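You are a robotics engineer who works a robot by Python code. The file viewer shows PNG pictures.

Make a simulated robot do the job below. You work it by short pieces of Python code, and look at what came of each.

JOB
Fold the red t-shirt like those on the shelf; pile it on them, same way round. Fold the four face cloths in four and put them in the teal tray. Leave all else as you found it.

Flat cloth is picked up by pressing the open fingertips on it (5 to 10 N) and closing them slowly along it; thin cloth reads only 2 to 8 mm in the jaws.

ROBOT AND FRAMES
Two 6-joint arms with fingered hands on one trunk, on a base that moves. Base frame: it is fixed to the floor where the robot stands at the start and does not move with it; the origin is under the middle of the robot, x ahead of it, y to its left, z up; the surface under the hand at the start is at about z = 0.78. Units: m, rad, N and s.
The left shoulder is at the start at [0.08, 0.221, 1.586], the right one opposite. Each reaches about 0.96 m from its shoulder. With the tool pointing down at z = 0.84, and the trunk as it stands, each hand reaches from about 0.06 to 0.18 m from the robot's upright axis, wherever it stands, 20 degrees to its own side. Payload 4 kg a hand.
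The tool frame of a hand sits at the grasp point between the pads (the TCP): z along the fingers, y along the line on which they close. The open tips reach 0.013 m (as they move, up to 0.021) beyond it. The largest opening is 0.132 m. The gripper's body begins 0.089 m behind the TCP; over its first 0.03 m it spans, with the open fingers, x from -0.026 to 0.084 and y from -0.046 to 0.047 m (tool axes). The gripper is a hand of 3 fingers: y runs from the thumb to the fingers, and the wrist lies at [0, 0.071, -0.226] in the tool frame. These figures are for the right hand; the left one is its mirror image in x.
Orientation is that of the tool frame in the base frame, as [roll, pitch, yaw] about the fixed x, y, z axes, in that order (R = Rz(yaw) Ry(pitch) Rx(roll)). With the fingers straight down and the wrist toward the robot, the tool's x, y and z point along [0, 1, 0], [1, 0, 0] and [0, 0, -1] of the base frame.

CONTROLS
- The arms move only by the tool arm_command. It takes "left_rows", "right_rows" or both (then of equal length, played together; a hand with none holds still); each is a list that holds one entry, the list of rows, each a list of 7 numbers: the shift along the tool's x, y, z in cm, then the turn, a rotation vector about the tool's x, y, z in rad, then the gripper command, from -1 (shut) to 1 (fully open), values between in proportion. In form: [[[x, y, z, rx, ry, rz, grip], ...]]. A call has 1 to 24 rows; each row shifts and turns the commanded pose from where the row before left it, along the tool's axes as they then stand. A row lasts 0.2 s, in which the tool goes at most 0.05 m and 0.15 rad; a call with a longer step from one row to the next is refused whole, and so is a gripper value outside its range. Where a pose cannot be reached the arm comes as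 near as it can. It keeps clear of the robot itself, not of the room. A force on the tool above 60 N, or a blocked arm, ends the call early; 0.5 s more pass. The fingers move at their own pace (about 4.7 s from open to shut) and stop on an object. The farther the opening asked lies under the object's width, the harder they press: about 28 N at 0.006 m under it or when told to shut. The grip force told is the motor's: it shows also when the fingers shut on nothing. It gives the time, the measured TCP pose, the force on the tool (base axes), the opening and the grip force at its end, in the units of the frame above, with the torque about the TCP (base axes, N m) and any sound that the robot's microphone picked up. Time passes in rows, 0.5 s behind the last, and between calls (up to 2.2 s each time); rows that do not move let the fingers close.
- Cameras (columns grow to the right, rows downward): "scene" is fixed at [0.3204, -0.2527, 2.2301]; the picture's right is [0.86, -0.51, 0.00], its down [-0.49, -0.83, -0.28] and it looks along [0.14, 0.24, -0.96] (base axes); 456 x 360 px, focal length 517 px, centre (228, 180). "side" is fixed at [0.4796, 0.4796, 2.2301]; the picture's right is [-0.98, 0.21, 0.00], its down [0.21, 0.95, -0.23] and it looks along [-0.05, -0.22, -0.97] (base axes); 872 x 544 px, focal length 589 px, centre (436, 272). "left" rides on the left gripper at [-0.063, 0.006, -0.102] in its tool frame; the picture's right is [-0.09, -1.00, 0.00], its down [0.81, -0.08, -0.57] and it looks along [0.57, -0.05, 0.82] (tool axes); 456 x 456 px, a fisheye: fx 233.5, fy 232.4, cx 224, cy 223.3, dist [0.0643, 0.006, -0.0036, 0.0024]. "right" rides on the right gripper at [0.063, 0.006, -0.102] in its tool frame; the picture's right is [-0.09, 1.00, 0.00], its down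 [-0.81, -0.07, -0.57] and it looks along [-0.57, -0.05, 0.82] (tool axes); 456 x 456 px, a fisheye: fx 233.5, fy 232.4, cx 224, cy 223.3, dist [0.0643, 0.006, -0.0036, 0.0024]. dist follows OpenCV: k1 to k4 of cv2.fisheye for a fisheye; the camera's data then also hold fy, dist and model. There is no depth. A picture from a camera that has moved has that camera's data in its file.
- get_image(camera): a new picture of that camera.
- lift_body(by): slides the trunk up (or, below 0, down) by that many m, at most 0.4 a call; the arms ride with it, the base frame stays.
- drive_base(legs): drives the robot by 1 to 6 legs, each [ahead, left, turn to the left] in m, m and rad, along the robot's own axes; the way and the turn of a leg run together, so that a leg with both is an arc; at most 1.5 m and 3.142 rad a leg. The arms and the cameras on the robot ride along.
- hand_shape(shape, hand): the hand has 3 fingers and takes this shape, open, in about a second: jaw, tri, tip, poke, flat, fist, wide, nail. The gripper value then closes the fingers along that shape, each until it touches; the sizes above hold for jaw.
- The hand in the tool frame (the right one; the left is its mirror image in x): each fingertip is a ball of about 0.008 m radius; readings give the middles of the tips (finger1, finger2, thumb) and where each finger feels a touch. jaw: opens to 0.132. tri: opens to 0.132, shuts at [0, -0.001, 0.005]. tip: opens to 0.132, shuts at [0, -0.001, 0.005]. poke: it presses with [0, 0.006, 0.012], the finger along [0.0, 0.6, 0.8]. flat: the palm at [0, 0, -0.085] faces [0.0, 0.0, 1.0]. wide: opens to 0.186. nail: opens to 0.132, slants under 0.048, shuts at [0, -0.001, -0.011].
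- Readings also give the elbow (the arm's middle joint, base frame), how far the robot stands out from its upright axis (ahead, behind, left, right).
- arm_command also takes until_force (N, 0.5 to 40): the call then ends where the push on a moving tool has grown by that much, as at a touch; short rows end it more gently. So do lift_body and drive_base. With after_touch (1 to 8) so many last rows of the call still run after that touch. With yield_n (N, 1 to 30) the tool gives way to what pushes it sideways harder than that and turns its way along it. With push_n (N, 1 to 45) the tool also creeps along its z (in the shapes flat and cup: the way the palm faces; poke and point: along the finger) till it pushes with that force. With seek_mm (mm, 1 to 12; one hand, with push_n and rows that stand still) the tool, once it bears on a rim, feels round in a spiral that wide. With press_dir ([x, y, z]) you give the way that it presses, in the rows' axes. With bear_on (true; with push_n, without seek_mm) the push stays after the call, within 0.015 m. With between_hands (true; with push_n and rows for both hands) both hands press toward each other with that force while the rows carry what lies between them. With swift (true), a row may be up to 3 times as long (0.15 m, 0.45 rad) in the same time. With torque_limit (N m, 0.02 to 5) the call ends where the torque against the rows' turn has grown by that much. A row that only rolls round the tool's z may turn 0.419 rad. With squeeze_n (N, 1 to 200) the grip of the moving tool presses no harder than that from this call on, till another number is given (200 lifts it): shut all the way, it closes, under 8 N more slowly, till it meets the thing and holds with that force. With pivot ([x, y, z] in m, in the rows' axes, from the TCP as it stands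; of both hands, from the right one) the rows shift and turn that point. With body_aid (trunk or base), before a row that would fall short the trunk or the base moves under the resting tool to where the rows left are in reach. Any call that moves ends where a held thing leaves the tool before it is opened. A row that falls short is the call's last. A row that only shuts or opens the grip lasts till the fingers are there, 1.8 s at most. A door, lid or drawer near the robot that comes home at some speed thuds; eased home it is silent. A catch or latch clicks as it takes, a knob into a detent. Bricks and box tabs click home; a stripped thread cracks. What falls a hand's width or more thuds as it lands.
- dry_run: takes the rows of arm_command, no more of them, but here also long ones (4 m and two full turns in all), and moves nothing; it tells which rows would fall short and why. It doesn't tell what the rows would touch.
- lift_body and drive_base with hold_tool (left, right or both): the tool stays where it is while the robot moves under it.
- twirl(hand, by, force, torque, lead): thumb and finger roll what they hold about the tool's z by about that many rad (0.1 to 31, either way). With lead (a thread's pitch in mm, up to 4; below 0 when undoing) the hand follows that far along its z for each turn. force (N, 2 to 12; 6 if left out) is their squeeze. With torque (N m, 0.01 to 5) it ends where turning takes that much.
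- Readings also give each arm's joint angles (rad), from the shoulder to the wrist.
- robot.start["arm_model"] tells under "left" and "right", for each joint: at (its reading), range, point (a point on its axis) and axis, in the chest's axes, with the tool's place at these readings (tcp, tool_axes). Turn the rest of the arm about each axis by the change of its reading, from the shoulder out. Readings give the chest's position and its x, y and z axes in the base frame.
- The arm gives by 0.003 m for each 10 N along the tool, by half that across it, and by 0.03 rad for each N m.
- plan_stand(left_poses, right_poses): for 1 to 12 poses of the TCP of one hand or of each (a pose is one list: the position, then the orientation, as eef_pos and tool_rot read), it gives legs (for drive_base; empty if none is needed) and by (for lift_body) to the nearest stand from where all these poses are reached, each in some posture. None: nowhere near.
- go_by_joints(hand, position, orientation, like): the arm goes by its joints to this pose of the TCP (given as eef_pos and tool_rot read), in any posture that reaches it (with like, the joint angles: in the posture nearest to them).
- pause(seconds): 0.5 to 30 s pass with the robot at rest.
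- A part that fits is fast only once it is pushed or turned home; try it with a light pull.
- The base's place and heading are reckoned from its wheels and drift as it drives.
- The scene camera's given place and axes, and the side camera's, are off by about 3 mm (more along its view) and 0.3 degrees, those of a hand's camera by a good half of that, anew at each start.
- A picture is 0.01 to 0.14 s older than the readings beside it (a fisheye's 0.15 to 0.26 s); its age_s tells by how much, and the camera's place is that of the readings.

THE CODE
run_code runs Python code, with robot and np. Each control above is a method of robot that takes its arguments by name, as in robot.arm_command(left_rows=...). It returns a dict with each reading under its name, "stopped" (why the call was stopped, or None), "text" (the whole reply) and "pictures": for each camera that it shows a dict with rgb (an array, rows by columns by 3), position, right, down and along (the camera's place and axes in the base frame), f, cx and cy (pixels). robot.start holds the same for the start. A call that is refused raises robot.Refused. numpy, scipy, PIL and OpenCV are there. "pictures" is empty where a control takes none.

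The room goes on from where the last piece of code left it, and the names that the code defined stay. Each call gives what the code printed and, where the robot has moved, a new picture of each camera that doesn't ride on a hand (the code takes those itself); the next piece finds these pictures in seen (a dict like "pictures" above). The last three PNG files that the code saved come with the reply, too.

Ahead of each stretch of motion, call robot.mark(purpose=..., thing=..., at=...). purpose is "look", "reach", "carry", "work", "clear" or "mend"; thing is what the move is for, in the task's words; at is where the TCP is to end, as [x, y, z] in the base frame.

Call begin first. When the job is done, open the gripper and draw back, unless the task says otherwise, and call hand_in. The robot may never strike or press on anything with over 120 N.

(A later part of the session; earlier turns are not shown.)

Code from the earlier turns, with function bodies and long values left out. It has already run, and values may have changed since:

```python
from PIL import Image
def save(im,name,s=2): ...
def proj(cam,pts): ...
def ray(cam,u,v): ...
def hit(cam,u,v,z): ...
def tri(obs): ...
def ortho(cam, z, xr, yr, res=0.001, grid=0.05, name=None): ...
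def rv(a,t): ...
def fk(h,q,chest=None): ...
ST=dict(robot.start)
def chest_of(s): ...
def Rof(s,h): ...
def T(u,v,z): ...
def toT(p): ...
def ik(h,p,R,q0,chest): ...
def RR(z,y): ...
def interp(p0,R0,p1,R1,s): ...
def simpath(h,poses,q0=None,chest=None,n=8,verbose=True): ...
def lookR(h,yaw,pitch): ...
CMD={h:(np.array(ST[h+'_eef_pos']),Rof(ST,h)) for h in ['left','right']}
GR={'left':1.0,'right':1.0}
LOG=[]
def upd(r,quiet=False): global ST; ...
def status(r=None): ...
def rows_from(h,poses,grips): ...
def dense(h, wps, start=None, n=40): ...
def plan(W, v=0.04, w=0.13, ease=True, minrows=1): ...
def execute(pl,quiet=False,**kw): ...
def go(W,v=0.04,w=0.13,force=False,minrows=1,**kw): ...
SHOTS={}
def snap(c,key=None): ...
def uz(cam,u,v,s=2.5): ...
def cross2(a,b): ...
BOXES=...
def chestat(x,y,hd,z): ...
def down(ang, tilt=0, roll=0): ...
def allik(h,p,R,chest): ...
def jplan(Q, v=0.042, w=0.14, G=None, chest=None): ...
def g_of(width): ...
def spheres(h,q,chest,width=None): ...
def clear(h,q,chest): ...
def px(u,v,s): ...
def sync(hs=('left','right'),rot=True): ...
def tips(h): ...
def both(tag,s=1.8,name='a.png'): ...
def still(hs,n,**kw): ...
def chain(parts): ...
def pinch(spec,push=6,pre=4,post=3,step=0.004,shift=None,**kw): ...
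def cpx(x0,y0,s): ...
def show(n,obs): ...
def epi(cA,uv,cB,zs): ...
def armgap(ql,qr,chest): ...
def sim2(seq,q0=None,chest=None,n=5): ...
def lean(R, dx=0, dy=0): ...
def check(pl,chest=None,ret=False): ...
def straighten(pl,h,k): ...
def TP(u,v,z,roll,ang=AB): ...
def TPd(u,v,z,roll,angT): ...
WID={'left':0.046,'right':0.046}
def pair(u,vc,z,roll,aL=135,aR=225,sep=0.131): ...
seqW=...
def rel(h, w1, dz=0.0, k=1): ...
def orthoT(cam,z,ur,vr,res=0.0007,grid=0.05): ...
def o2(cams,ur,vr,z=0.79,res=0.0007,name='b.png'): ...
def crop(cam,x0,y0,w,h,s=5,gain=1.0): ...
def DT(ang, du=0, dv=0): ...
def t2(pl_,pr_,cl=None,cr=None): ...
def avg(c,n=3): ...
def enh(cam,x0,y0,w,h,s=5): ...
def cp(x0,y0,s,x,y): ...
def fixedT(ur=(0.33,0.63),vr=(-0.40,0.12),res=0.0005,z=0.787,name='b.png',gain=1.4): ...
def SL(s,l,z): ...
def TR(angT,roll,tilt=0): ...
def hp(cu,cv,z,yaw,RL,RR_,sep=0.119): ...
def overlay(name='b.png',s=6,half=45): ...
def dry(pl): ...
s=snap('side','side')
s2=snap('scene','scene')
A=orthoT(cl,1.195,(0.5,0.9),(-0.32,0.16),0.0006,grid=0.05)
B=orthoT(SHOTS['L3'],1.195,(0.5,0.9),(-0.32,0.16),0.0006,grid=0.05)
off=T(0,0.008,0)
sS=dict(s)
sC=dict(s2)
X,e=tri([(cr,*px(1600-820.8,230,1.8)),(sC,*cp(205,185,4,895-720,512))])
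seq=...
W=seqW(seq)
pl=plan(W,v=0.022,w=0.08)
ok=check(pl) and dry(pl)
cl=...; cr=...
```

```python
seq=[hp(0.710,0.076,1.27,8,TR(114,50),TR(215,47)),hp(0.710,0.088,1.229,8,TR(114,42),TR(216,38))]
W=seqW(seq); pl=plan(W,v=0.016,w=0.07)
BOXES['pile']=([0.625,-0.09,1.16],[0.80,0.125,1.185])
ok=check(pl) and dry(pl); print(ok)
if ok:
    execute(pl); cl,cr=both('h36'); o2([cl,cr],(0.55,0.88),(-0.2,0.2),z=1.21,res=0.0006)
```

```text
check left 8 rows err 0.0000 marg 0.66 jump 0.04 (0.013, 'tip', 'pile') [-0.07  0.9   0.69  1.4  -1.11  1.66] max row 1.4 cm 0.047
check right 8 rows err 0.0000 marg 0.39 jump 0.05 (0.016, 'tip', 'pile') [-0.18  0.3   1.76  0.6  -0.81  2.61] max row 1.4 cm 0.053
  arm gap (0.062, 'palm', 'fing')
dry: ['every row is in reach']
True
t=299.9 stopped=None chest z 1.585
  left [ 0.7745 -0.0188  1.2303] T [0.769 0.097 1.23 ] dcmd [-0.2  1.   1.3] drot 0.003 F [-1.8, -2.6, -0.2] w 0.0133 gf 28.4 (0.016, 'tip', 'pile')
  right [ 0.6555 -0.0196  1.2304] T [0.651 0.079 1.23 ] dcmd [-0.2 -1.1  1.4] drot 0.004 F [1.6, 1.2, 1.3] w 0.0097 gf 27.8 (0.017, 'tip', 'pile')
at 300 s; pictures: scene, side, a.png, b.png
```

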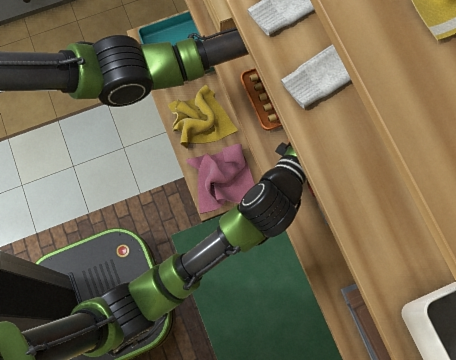

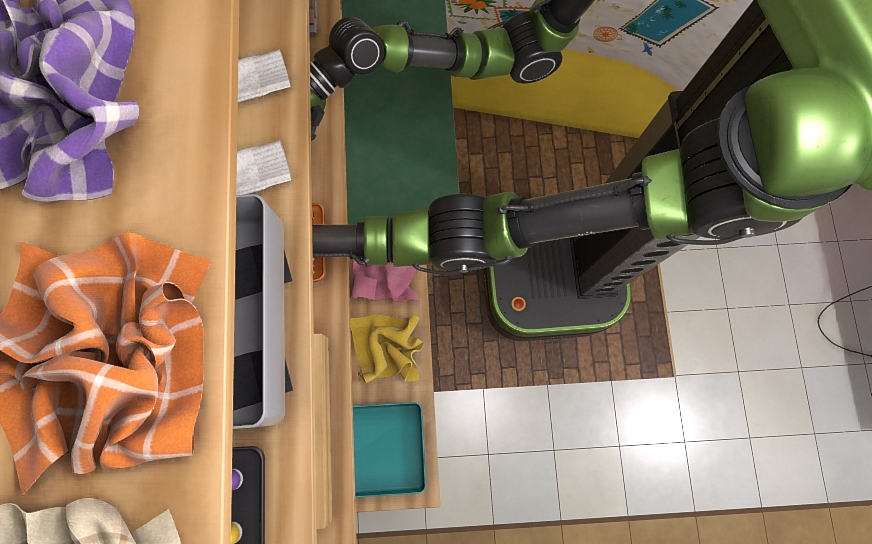

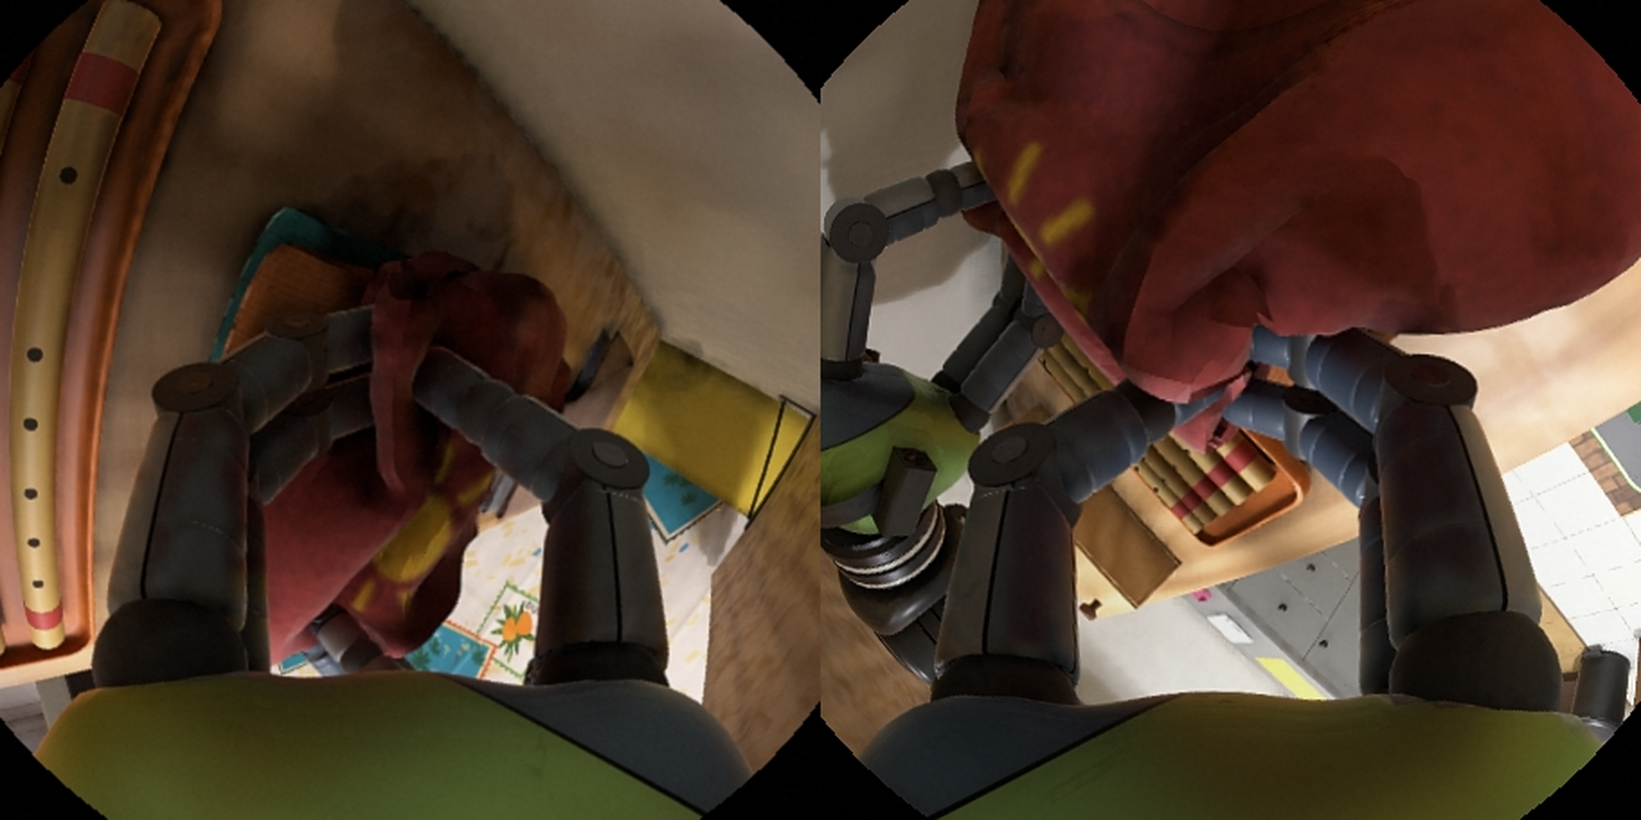

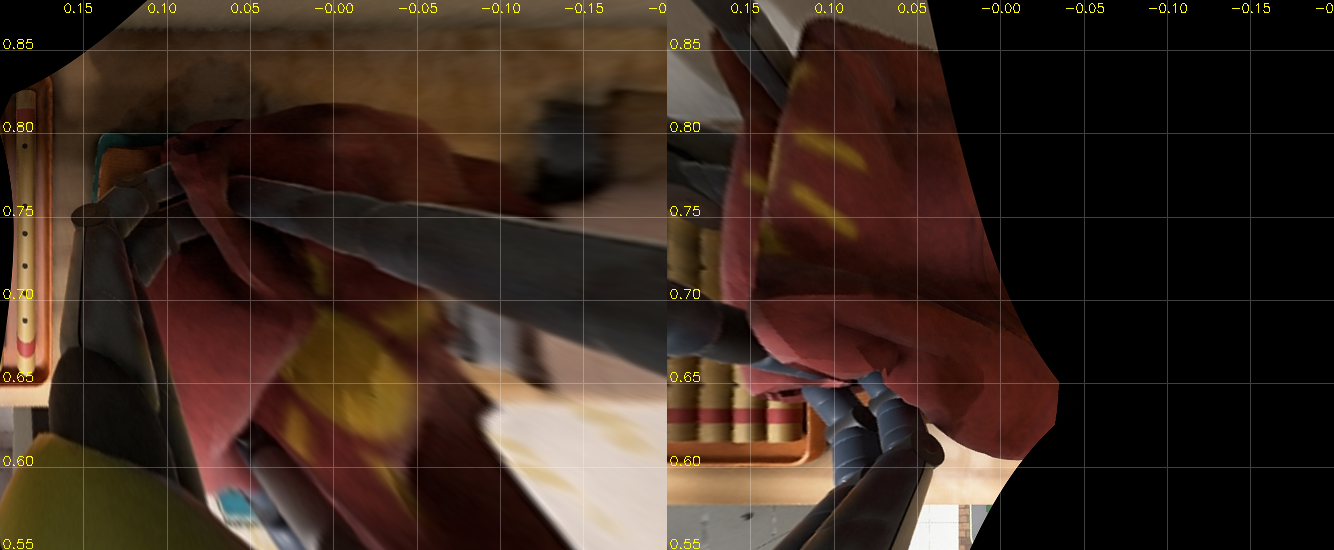

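```python
w0=hp(0.710,0.096,1.229,8,TR(114,40),TR(216,36))
W0=seqW([w0]); g=g_of(0.036)
W1={h:[(w0[h][0]+[0,0,0.001],w0[h][1],g)] for h in w0}
W2={'left':[(w0['left'][0]+T(0,0.045,0)+[0,0,0.003],w0['left'][1],g)],'right':[(w0['right'][0]+T(-0.045,-0.005,0)+[0,0,0.003],w0['right'][1],g)]}
W3={'left':[(T(0.75,0.15,1.28),TR(112,48),g_of(0.05)),(T(0.64,0.12,1.345),DT(95,-52,22),g_of(0.08))],
    'right':[(T(0.585,0.06,1.28),TR(220,45),g_of(0.05)),(T(0.58,-0.07,1.335),DT(255,-55,-15),g_of(0.08))]}
WID['left']=WID['right']=0.04
pl=chain([(W0,dict(v=0.01)),(W1,dict(minrows=7)),(W2,dict(v=0.011)),(W3,dict(v=0.03))])
BOXES['pile']=([0.625,-0.09,1.16],[0.80,0.125,1.17])
ok=check(pl) and dry(pl); print(ok)
if ok:
    robot.mark(purpose='clear',thing='red t-shirt',at=[float(x) for x in W3['left'][-1][0]])
    execute(pl); cl,cr=both('h37'); o2([cl,cr],(0.55,0.88),(-0.2,0.2),z=1.22,res=0.0006)
```

```text
check left 25 rows err 0.0000 marg 0.64 jump 0.16 (-0.021, 'wrist', 'shelf2') [-0.11  0.41  1.88  1.03 -1.36  1.5 ] max row 2.5 cm 0.117
check right 25 rows err 0.0000 marg 0.30 jump 0.14 (0.016, 'cam', 'shelf2') [ 0.2   0.18  2.16  1.12 -1.41  1.55] max row 2.8 cm 0.120
  arm gap (0.053, 'palm', 'fing')
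False
at 300 s; pictures: none, as the robot has not moved
```

```python
W3={'left':[(T(0.745,0.15,1.275),TR(116,54),g_of(0.05)),(T(0.67,0.14,1.305),DT(105,-55,35),g_of(0.065)),(T(0.60,0.10,1.325),DT(95,-60,20),g_of(0.08))],
    'right':[(T(0.59,0.06,1.275),TR(220,45),g_of(0.05)),(T(0.58,0.0,1.305),DT(238,-52,-15),g_of(0.065)),(T(0.58,-0.07,1.325),DT(255,-58,-15),g_of(0.08))]}
pl=chain([(W0,dict(v=0.01)),(W1,dict(minrows=7)),(W2,dict(v=0.011)),(W3,dict(v=0.03))])
ok=check(pl) and dry(pl); print(ok)
if ok:
    robot.mark(purpose='clear',thing='red t-shirt',at=[float(x) for x in W3['left'][-1][0]])
    execute(pl); cl,cr=both('h37'); o2([cl,cr],(0.55,0.88),(-0.2,0.2),z=1.22,res=0.0006)
```

```text
check left 26 rows err 0.0000 marg 0.55 jump 0.17 (0.008, 'tip', 'flutes') [-0.19  0.23  2.02  0.96 -1.22  1.38] max row 2.9 cm 0.128
check right 26 rows err 0.0000 marg 0.30 jump 0.14 (0.023, 'tip', 'pile') [ 0.2   0.14  2.15  1.15 -1.36  1.46] max row 2.6 cm 0.120
  arm gap (0.053, 'palm', 'fing')
dry: ['every row is in reach']
True
t=309.4 stopped=None chest z 1.585
  left [0.6077 0.0093 1.3272] T [0.599 0.1   1.327] dcmd [-0.5  0.1  2.2] drot 0.006 F [-1.6, -4.8, -2.2] w 0.0799 gf 0.1 (0.022, 'cam', 'shelf2')
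  right [ 0.5634 -0.157   1.3261] T [ 0.581 -0.071  1.326] dcmd [ 0.4 -1.1  1.1] drot 0.006 F [1.3, 2.8, -1.0] w 0.0799 gf 0.0 (0.027, 'cam', 'shelf2')
at 309 s; pictures: scene, side, a.png, b.png
```

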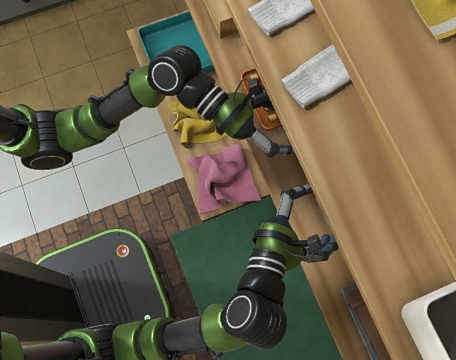

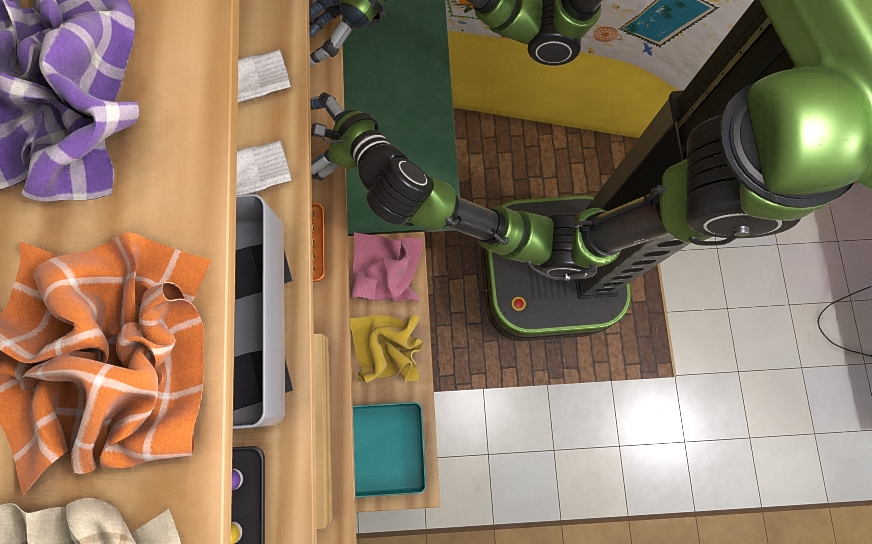

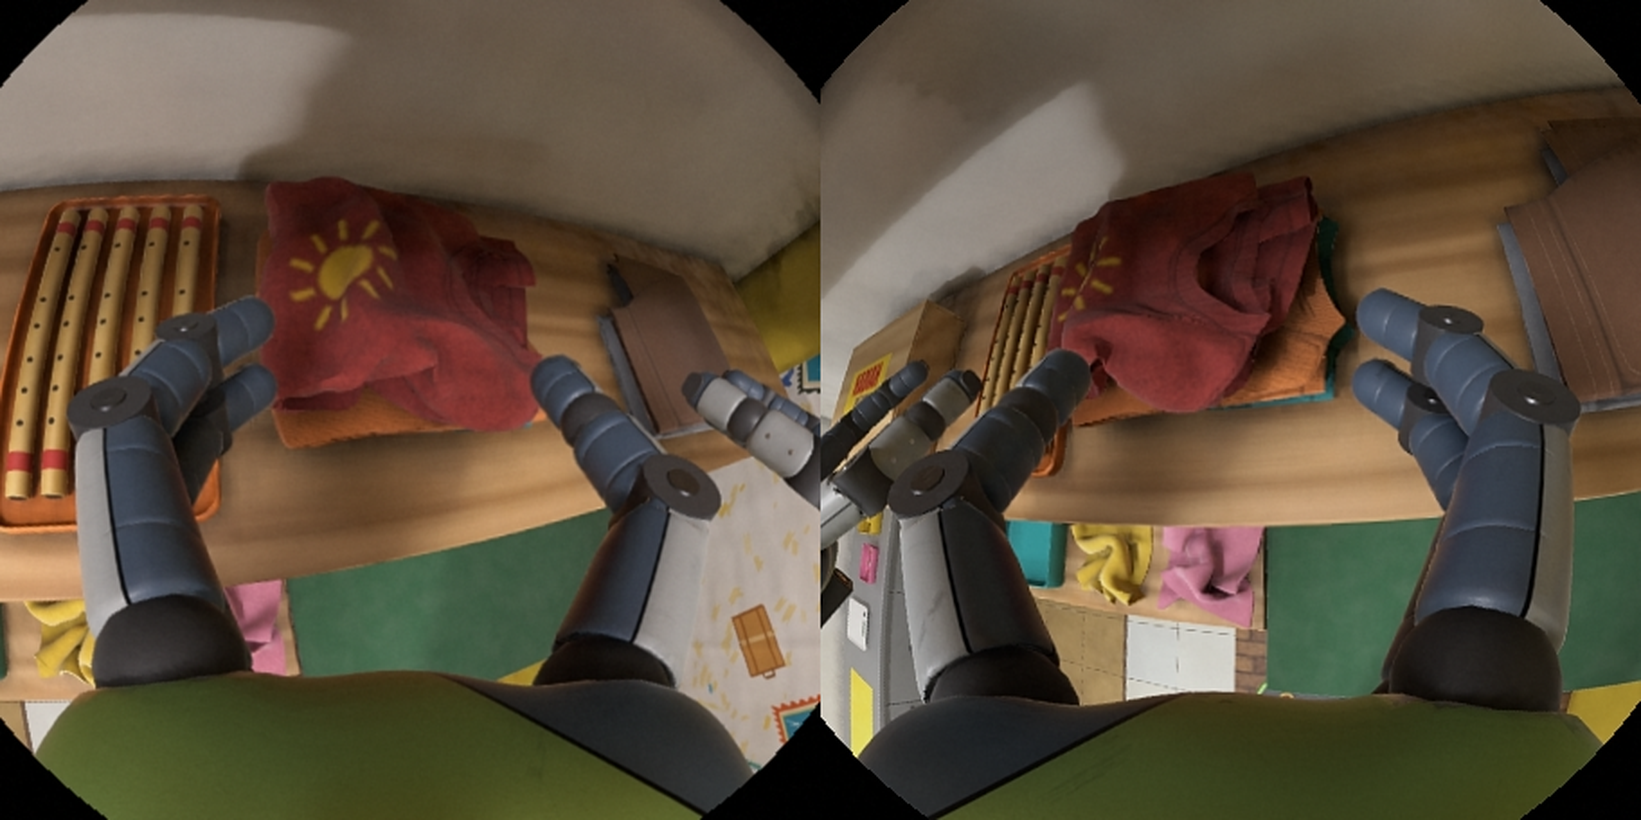

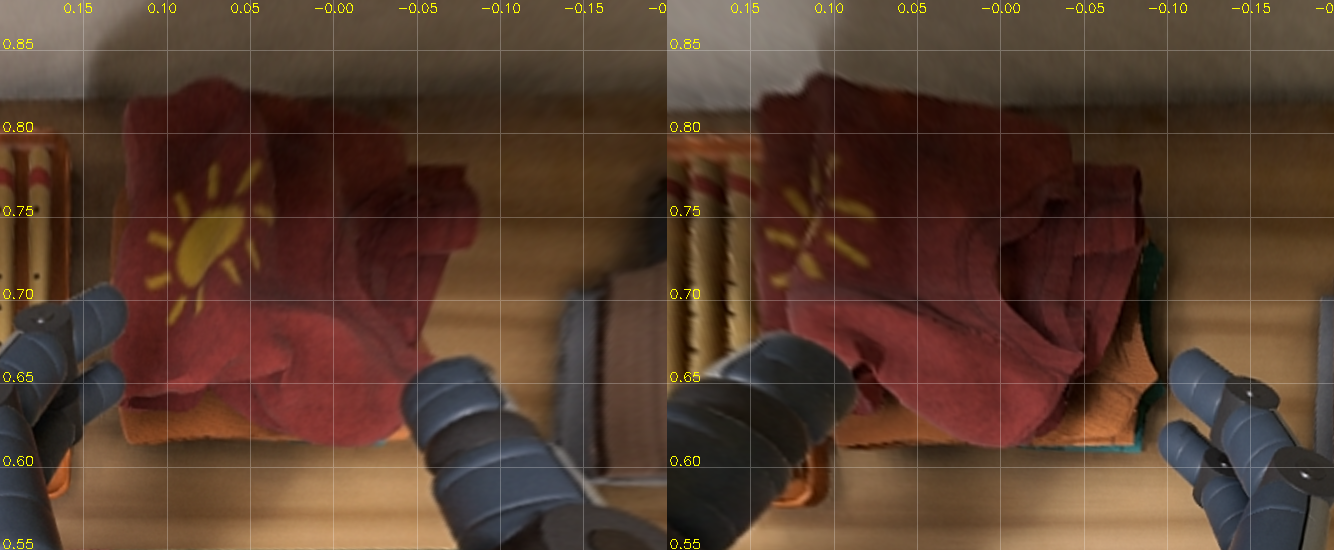

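```python
a=avg('left',4); b=avg('right',4)
Image.fromarray(np.hstack([enh(a,135,90,175,165,5),enh(b,120,85,175,165,5)])).save('a.png')
```

```text
at 309 s; pictures: a.png
```

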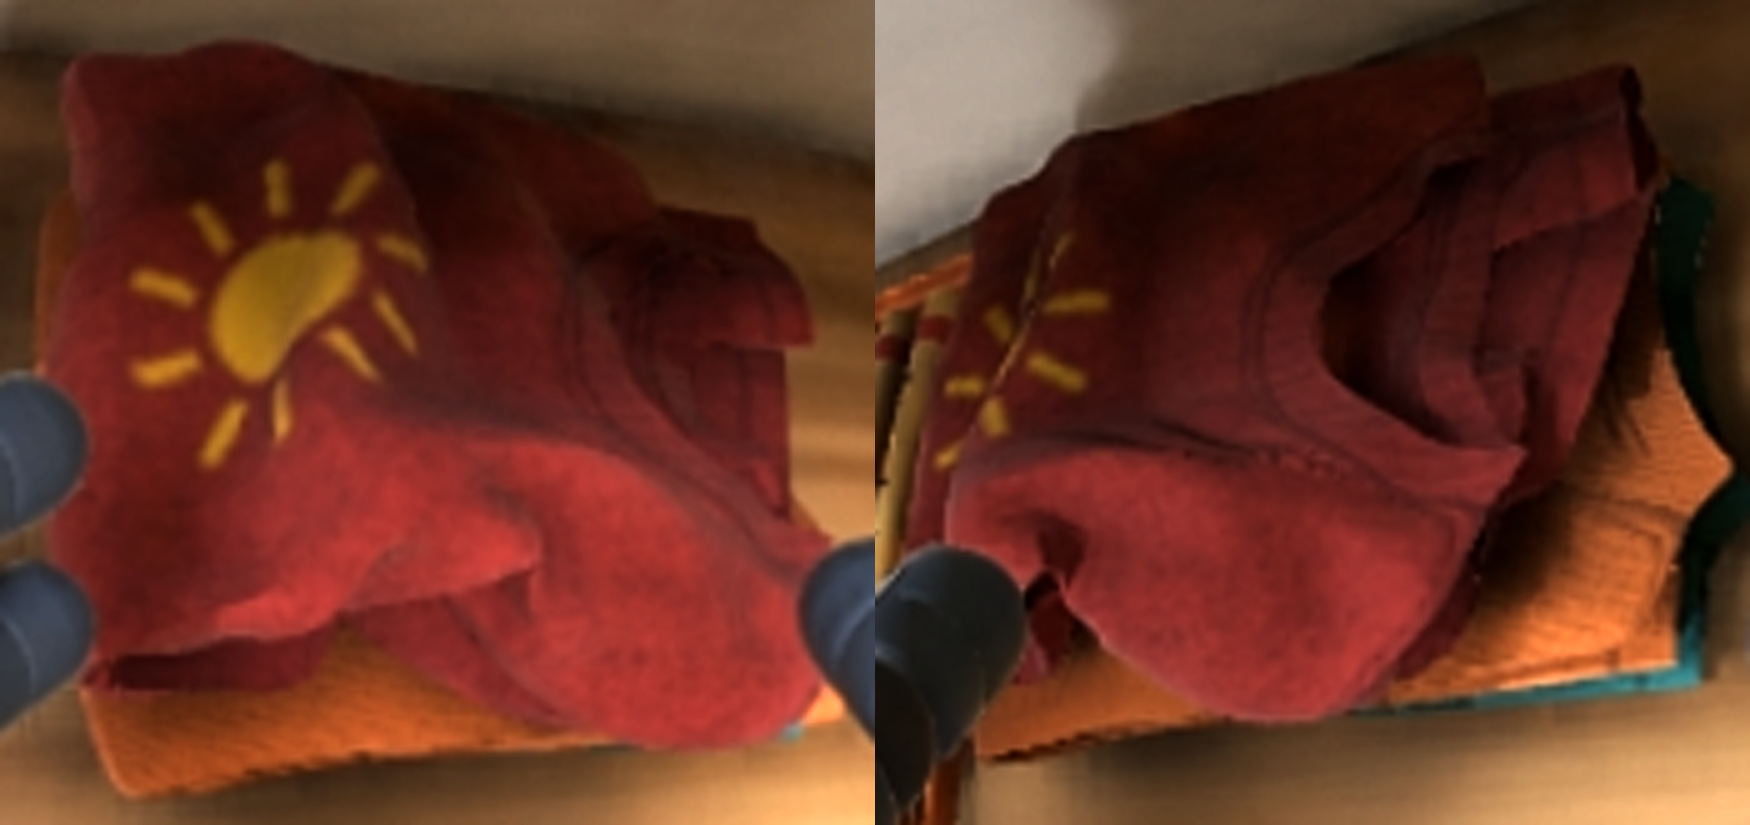

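```python
def tt(n,pa,pb,A=(135,90,5),B=(120,85,5),offB=875):
    X,e=tri([(a,*cp(*A,*pa)),(b,*cp(*B,pb[0]-offB,pb[1]))]); print(n,np.round(toT(X),3),e); return toT(X)
tt('ray r1 end',(425,268),(1106,300)); tt('ray r2 end',(414,352),(1085,385)); tt('ray far end',(375,168),(1070,237)); tt('ray near',(205,465),(940,465))
tt('near collar tip',(838,545),(1525,450)); tt('hem far corner',(750,220),(1630,68)); tt('hem flap corner',(812,343),(1640,190))
tt('far shoulder',(655,200),(1485,120)); tt('fold far corner',(68,65),(985,205)); tt('far hump',(240,42),(1075,138)); tt('near hump',(535,570),(1068,585))
tt('neck',(612,290),(1322,310)); tt('orange near fold',(125,795),(980,758)); tt('orange near hem',(845,715),(1678,662))
```

```text
ray r1 end [0.722 0.051 1.247] [array([ 0.1, -0.7]), array([0.2, 0.6])]
ray r2 end [0.7   0.056 1.244] [array([-0. , -0.2]), array([0.1, 0.2])]
ray far end [0.743 0.061 1.255] [array([-0.1,  0.3]), array([-0.1, -0.2])]
ray near [0.68  0.102 1.243] [array([ 0.8, -7.9]), array([0.9, 5.7])]
near collar tip [ 0.66  -0.054  1.229] [array([ 0.1, -0.9]), array([0.1, 1.1])]
hem far corner [ 0.784 -0.082  1.216] [array([-0.1,  0.5]), array([-0.2, -0.6])]
hem flap corner [ 0.732 -0.082  1.221] [array([ 0.1, -0.4]), array([0.1, 0.5])]
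far shoulder [ 0.778 -0.042  1.22 ] [array([-0.4,  2.1]), array([-0.7, -2.3])]
fold far corner [0.8   0.126 1.234] [array([ 0. , -0.5]), array([0.2, 0.4])]
far hump [0.804 0.083 1.241] [array([-0., -0.]), array([0., 0.])]
near hump [0.641 0.046 1.25 ] [array([-0.1,  1.5]), array([-0.2, -1.2])]
neck [ 0.72  -0.002  1.234] [array([-0.6,  6.4]), array([-1.9, -6.2])]
orange near fold [0.621 0.12  1.198] [array([-0.,  0.]), array([0., 0.])]
orange near hem [ 0.627 -0.074  1.188] [array([-0. ,  0.4]), array([-0. , -0.4])]
at 309 s; pictures: none, as the robot has not moved
```

```python
gc=g_of(0.004); WID['left']=WID['right']=0.03
RL=TR(112,44); RR_=TR(258,44)
Wa={'left':[(T(0.68,0.118,1.295),TR(118,52),g_of(0.03)),(T(0.712,0.112,1.262),RL,gc)],'right':[(T(0.67,0.0,1.30),TR(248,54),g_of(0.03)),(T(0.712,0.052,1.275),RR_,gc)]}
Wb={'left':[(T(0.712,0.112,1.238),RL,gc)],'right':[(T(0.712,0.052,1.27),RR_,gc)]}
pl=chain([(Wa,dict(v=0.022,w=0.1,minrows=14)),(Wb,dict(v=0.006))])
ok=check(pl) and dry(pl); print(ok)
if ok:
    robot.mark(purpose='work',thing='red t-shirt',at=[float(x) for x in T(0.712,-0.07,1.24)])
    execute(pl); print(ST['left_touch'] if 'left_touch' in ST else None); print(LOG[-1][:700]); cl,cr=both('h38')
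```

```text
check left 21 rows err 0.0000 marg 0.57 jump 0.10 (0.019, 'tip', 'flutes') [-0.03  0.68  1.1   1.37 -1.21  1.84] max row 1.4 cm 0.100
check right 21 rows err 0.0000 marg 0.44 jump 0.13 (0.02, 'wrist', 'shelf2') [ 0.06  0.79  0.99  1.43 -1.43  1.8 ] max row 2.2 cm 0.090
  arm gap (-0.006, 'tip', 'tip')
False
at 309 s; pictures: none, as the robot has not moved
```

```python
WID['left']=WID['right']=0.005
Wa={'left':[(T(0.68,0.118,1.295),TR(118,52),g_of(0.025)),(T(0.712,0.112,1.262),RL,gc)],'right':[(T(0.67,-0.01,1.30),TR(248,54),g_of(0.025)),(T(0.712,0.046,1.275),RR_,gc)]}
Wb={'left':[(T(0.712,0.112,1.238),RL,gc)],'right':[(T(0.712,0.046,1.27),RR_,gc)]}
pl=chain([(Wa,dict(v=0.022,w=0.1,minrows=14)),(Wb,dict(v=0.006))])
ok=check(pl) and dry(pl); print(ok)
if ok:
    robot.mark(purpose='work',thing='red t-shirt',at=[float(x) for x in T(0.712,-0.07,1.24)])
    execute(pl); print(LOG[-1][:900]); cl,cr=both('h38')
```

```text
check left 22 rows err 0.0000 marg 0.57 jump 0.09 (0.02, 'wrist', 'shelf2') [-0.03  0.68  1.1   1.37 -1.21  1.84] max row 1.3 cm 0.094
check right 22 rows err 0.0000 marg 0.44 jump 0.12 (0.019, 'wrist', 'shelf2') [ 0.07  0.79  0.99  1.43 -1.43  1.8 ] max row 2.1 cm 0.085
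  arm gap (0.015, 'tip', 'tip')
dry: ['every row is in reach']
True
t=314.1 stopped=None chest z 1.585
  left [0.7206 0.0047 1.2404] T [0.712 0.112 1.24 ] dcmd [-0.1  0.4  2.4] drot 0.004 F [-1.6, -2.6, -0.5] w 0.0036 gf 0.1 (0.032, 'tip', 'flutes')
  right [ 0.7118 -0.0622  1.2709] T [0.713 0.045 1.271] dcmd [ 0.9 -1.2  0.9] drot 0.002 F [1.4, 0.2, 3.2] w 0.004 gf 0.0 (0.032, 'wrist', 'shelf2')
time_s: 314.1
left_eef_pos: [0.7206, 0.0047, 1.2404]
left_tool_rot: [-2.374, 0.0, -2.904]
left_force: [-1.6, -2.6, -0.5]
left_wrist_torque: [0.14, -0.06, 0.26]
left_gripper_width: 0.0036
left_grip_force: 0.1
left_shape: jaw
left_fingertips: [[-0.0122, 0.011, 0.0054], [0.0115, 0.0098, 0.0045], [-0.0003, -0.011, 0.0037]]
left_joint angles: [-0.031, 0.667, 0.0, 1.136, 1.367, -1.21, 1.857]
left_elbow: [0.33, 0.263, 1.314]
right_eef_pos: [0.7118, -0.0622, 1.2709]
right_tool_rot: [-2.375, 0.002, -0.359]
right_force: [1.4, 0.2, 3.2]
right_wrist_torque: [-0.43, 0.23, 0.15]
right_gripper_width: 0.004
right_grip_force: 0.0
right_shape: jaw
right_fingertips: [[0.0118, 0.0102, 0.005], [-0.0121, 0.0096, 0.0057], [0.0001, -0.0115, 0.0032]]
right_joint angles: [0.065, 0.78, 0.0, 1.023, 1.428, -1.436, 1.82]
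right_elbow: [0.299, -0.189, 1.345]
left joints allow a turn about the tool's z of: [5.061, -0.87
at 314 s; pictures: scene, side, a.png
```

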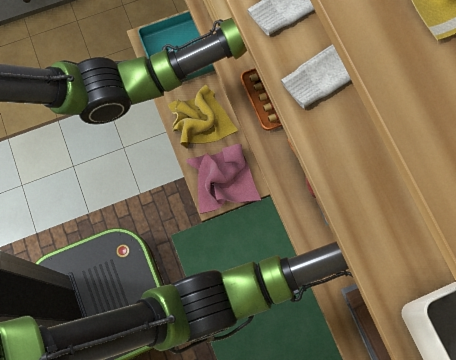

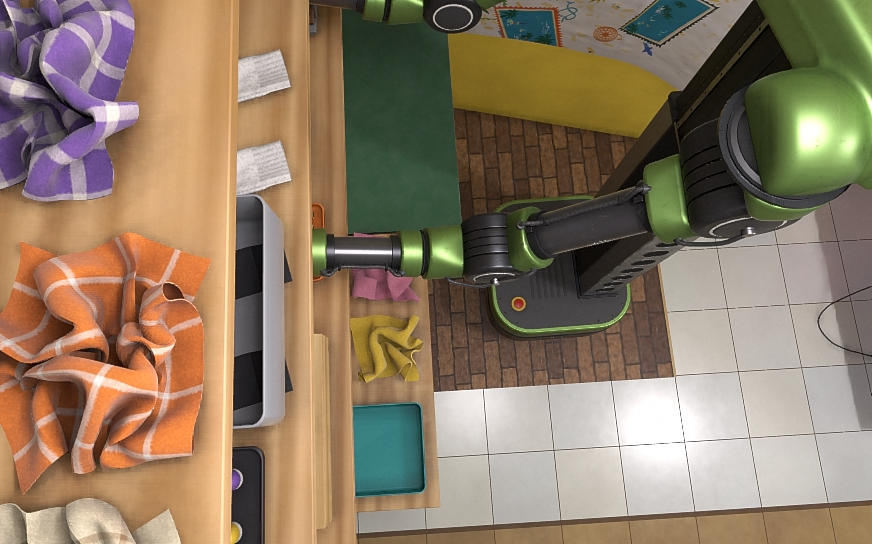

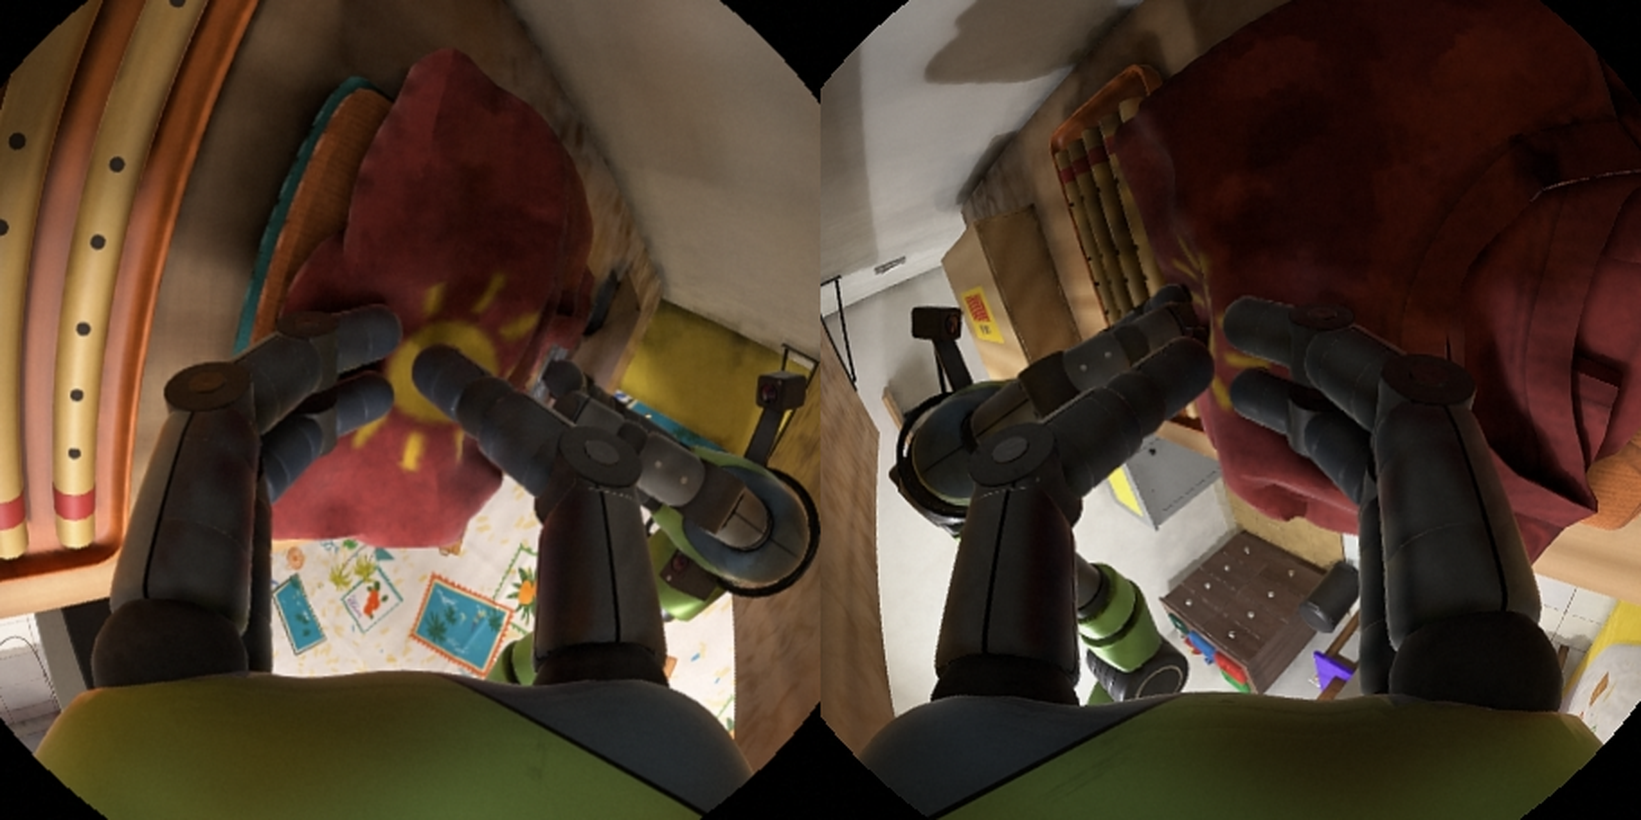

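```python
p,R=CMD['left']; d=R.T@np.array([0,0,-0.2])
r=robot.arm_command(left_rows=[[[float(d[0]),float(d[1]),float(d[2]),0,0,0,GR['left']]]*14],until_force=3); upd(r,quiet=True); sync(['left'],rot=False); status(); print(r['stopped'])
print(np.round([toT(p) for p in tips('left')],3))
```

```text
t=318.4 stopped=stopped in row 8 (left hand): the force on the tool changed by as much as was asked; the commanded pose now lies on the row's line, as far along as the tool got chest z 1.585
  left [0.7205 0.0049 1.2297] T [0.712 0.113 1.23 ] dcmd [0. 0. 0.] drot 0.004 F [-2.3, -2.0, 2.2] w 0.0032 gf 0.1 (0.022, 'tip', 'flutes')
  right [ 0.712  -0.0622  1.271 ] T [0.713 0.045 1.271] dcmd [ 1.1 -1.2  1. ] drot 0.003 F [1.5, -0.1, 2.4] w 0.004 gf 0.0 (0.032, 'wrist', 'shelf2')
stopped in row 8 (left hand): the force on the tool changed by as much as was asked; the commanded pose now lies on the row's line, as far along as the tool got
[[0.721 0.121 1.218]
 [0.699 0.111 1.22 ]
 [0.716 0.103 1.235]]
at 318 s; pictures: scene, side
```

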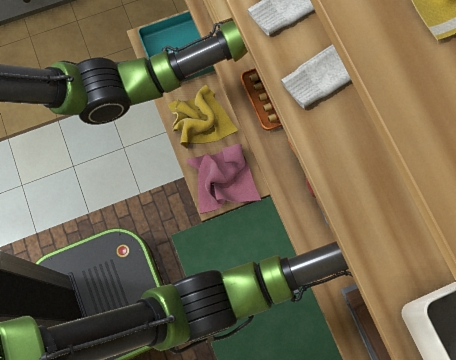

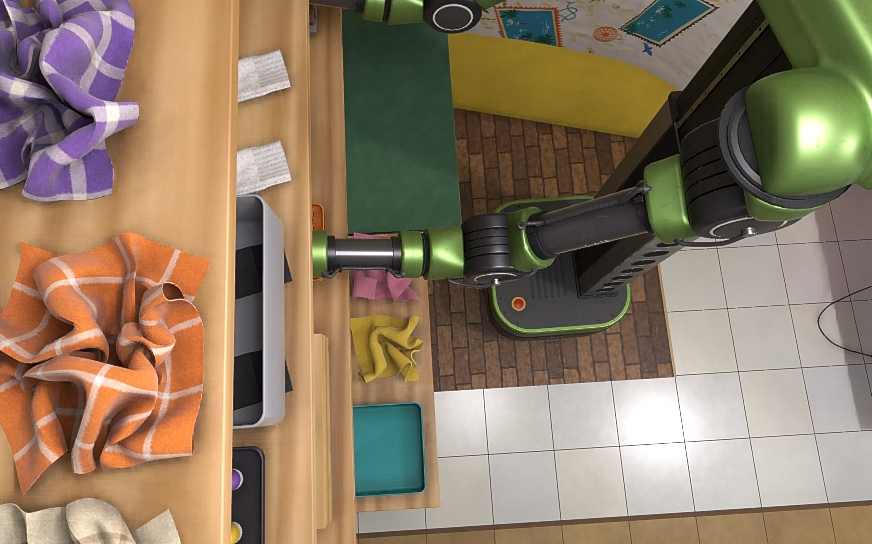

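```python
Wa={'right':[(T(0.712,0.046,1.243),RR_,gc)]}
Wb={'right':[(T(0.712,0.0,1.238),RR_,gc),(T(0.712,-0.055,1.236),RR_,gc)]}
Wc={'right':[(T(0.708,-0.075,1.265),TR(258,46),gc),(T(0.62,-0.08,1.32),DT(255,-56,-20),g_of(0.05))]}
pl=chain([(Wa,dict(v=0.008)),(Wb,dict(v=0.009)),(Wc,dict(v=0.025,w=0.12))])
if check(pl):
    execute(pl); cl,cr=both('h39'); o2([cl,cr],(0.55,0.88),(-0.2,0.2),z=1.225,res=0.0006)
```

```text
check right 28 rows err 0.0000 marg 0.40 jump 0.23 (0.011, 'wrist', 'shelf2') [ 0.24  0.26  1.96  1.25 -1.41  1.41] max row 2.4 cm 0.118
  arm gap (0.017, 'tip', 'tip')
t=325.2 stopped=None chest z 1.585
  left [0.7202 0.0046 1.2301] T [0.711 0.112 1.23 ] dcmd [-0.3 -0.3  0.4] drot 0.004 F [-1.8, -2.3, 2.7] w 0.0036 gf 0.3 (0.023, 'tip', 'flutes')
  right [ 0.6019 -0.1724  1.322 ] T [ 0.621 -0.08   1.322] dcmd [ 0.8 -0.6  2. ] drot 0.001 F [1.4, 2.3, -0.4] w 0.0497 gf 0.1 (0.029, 'cam', 'shelf2')
at 325 s; pictures: scene, side, a.png, b.png
```

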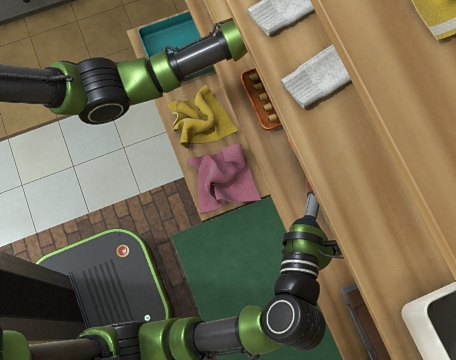

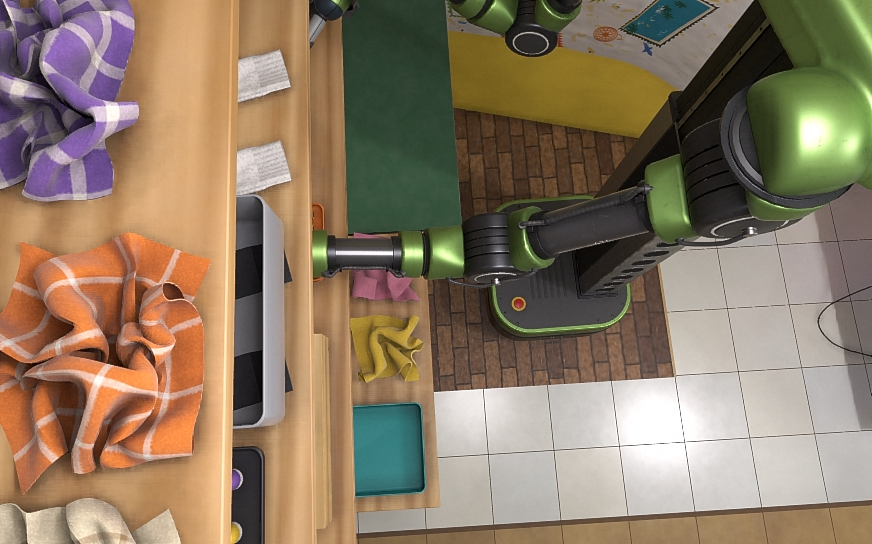

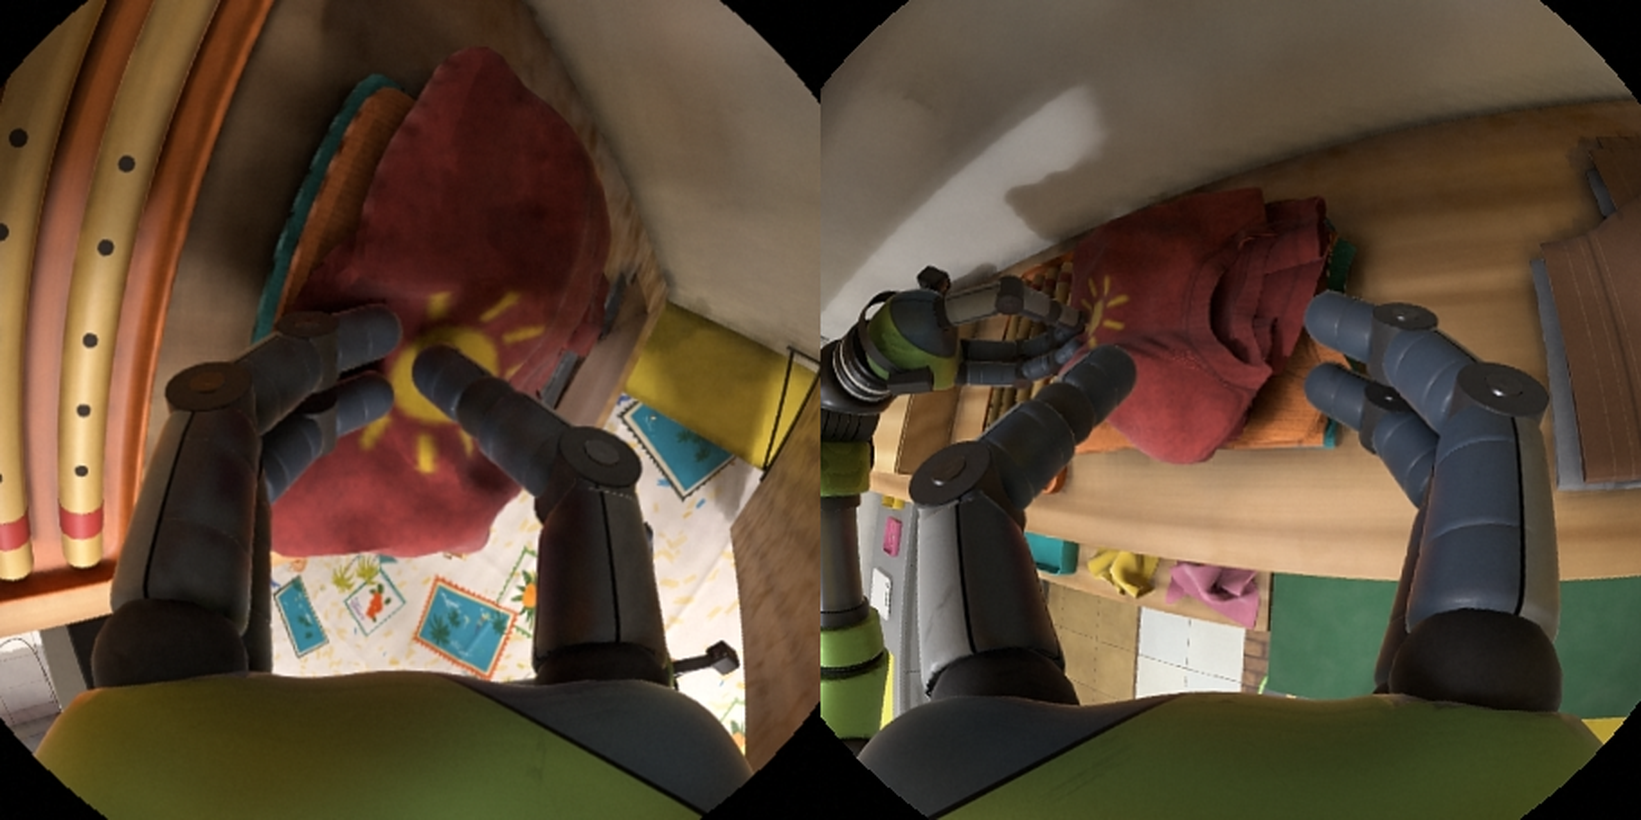

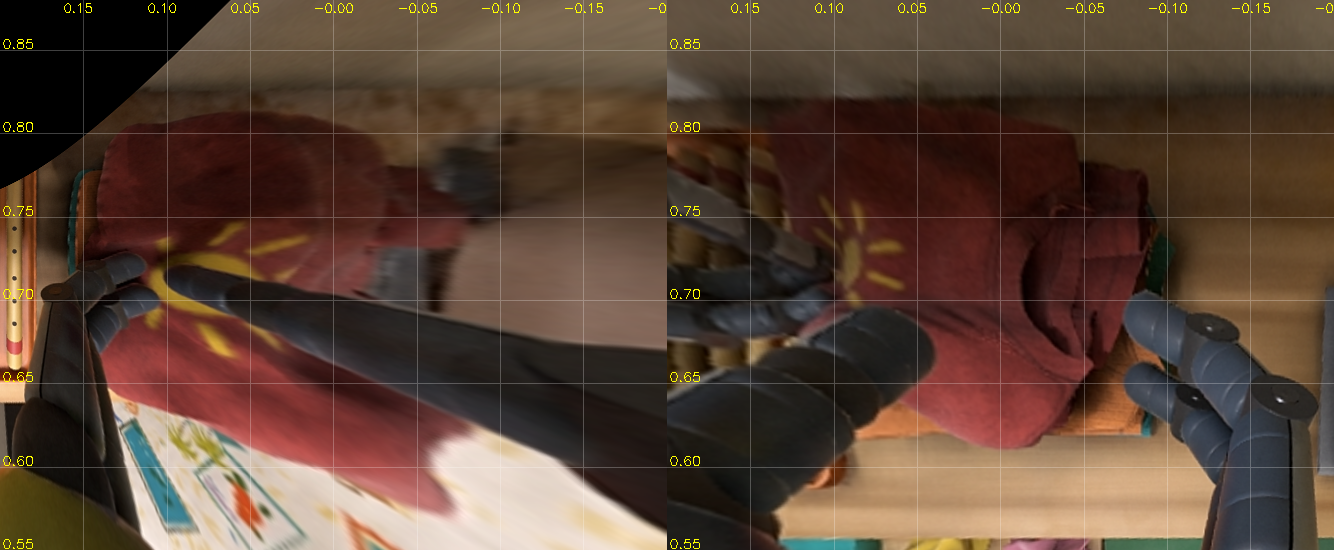

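```python
W={'left':[(T(0.71,0.125,1.27),TR(114,48),gc),(T(0.66,0.125,1.305),DT(105,-55,35),g_of(0.04)),(T(0.59,0.10,1.322),DT(95,-60,20),g_of(0.08))],
   'right':[(T(0.61,-0.08,1.32),DT(255,-56,-20),g_of(0.06)),(T(0.595,-0.075,1.32),DT(255,-57,-18),g_of(0.07)),(T(0.575,-0.07,1.32),DT(255,-58,-15),g_of(0.08))]}
WID['left']=WID['right']=0.03
robot.mark(purpose='clear',thing='red t-shirt',at=[float(x) for x in W['left'][-1][0]])
go(W,v=0.025,w=0.11)
a=avg('left',4); b=avg('right',4)
Image.fromarray(np.hstack([enh(a,135,85,175,165,5),enh(b,120,80,175,165,5)])).save('a.png')
o2([a,b],(0.55,0.88),(-0.2,0.2),z=1.23,res=0.0006)
```

```text
check left 14 rows err 0.0000 marg 0.52 jump 0.13 (0.02, 'tip', 'flutes') [-0.19  0.21  2.04  0.96 -1.22  1.38] max row 2.3 cm 0.102
check right 14 rows err 0.0000 marg 0.41 jump 0.03 (0.032, 'cam', 'shelf2') [ 0.2   0.12  2.16  1.15 -1.35  1.44] max row 0.6 cm 0.016
  arm gap (0.079, 'fing', 'fing')
t=328.6 stopped=None chest z 1.585
  left [0.5974 0.0095 1.3214] T [0.589 0.099 1.321] dcmd [-0.9 -1.1 -0.6] drot 0.005 F [-1.8, -4.7, -2.4] w 0.0781 gf 0.0 (0.03, 'cam', 'shelf2')
  right [ 0.5593 -0.1563  1.3215] T [ 0.576 -0.071  1.322] dcmd [ 1.2 -1.1  1.5] drot 0.004 F [1.9, 2.7, -0.7] w 0.0785 gf 0.0 (0.034, 'cam', 'shelf2')
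at 329 s; pictures: scene, side, a.png, b.png
```

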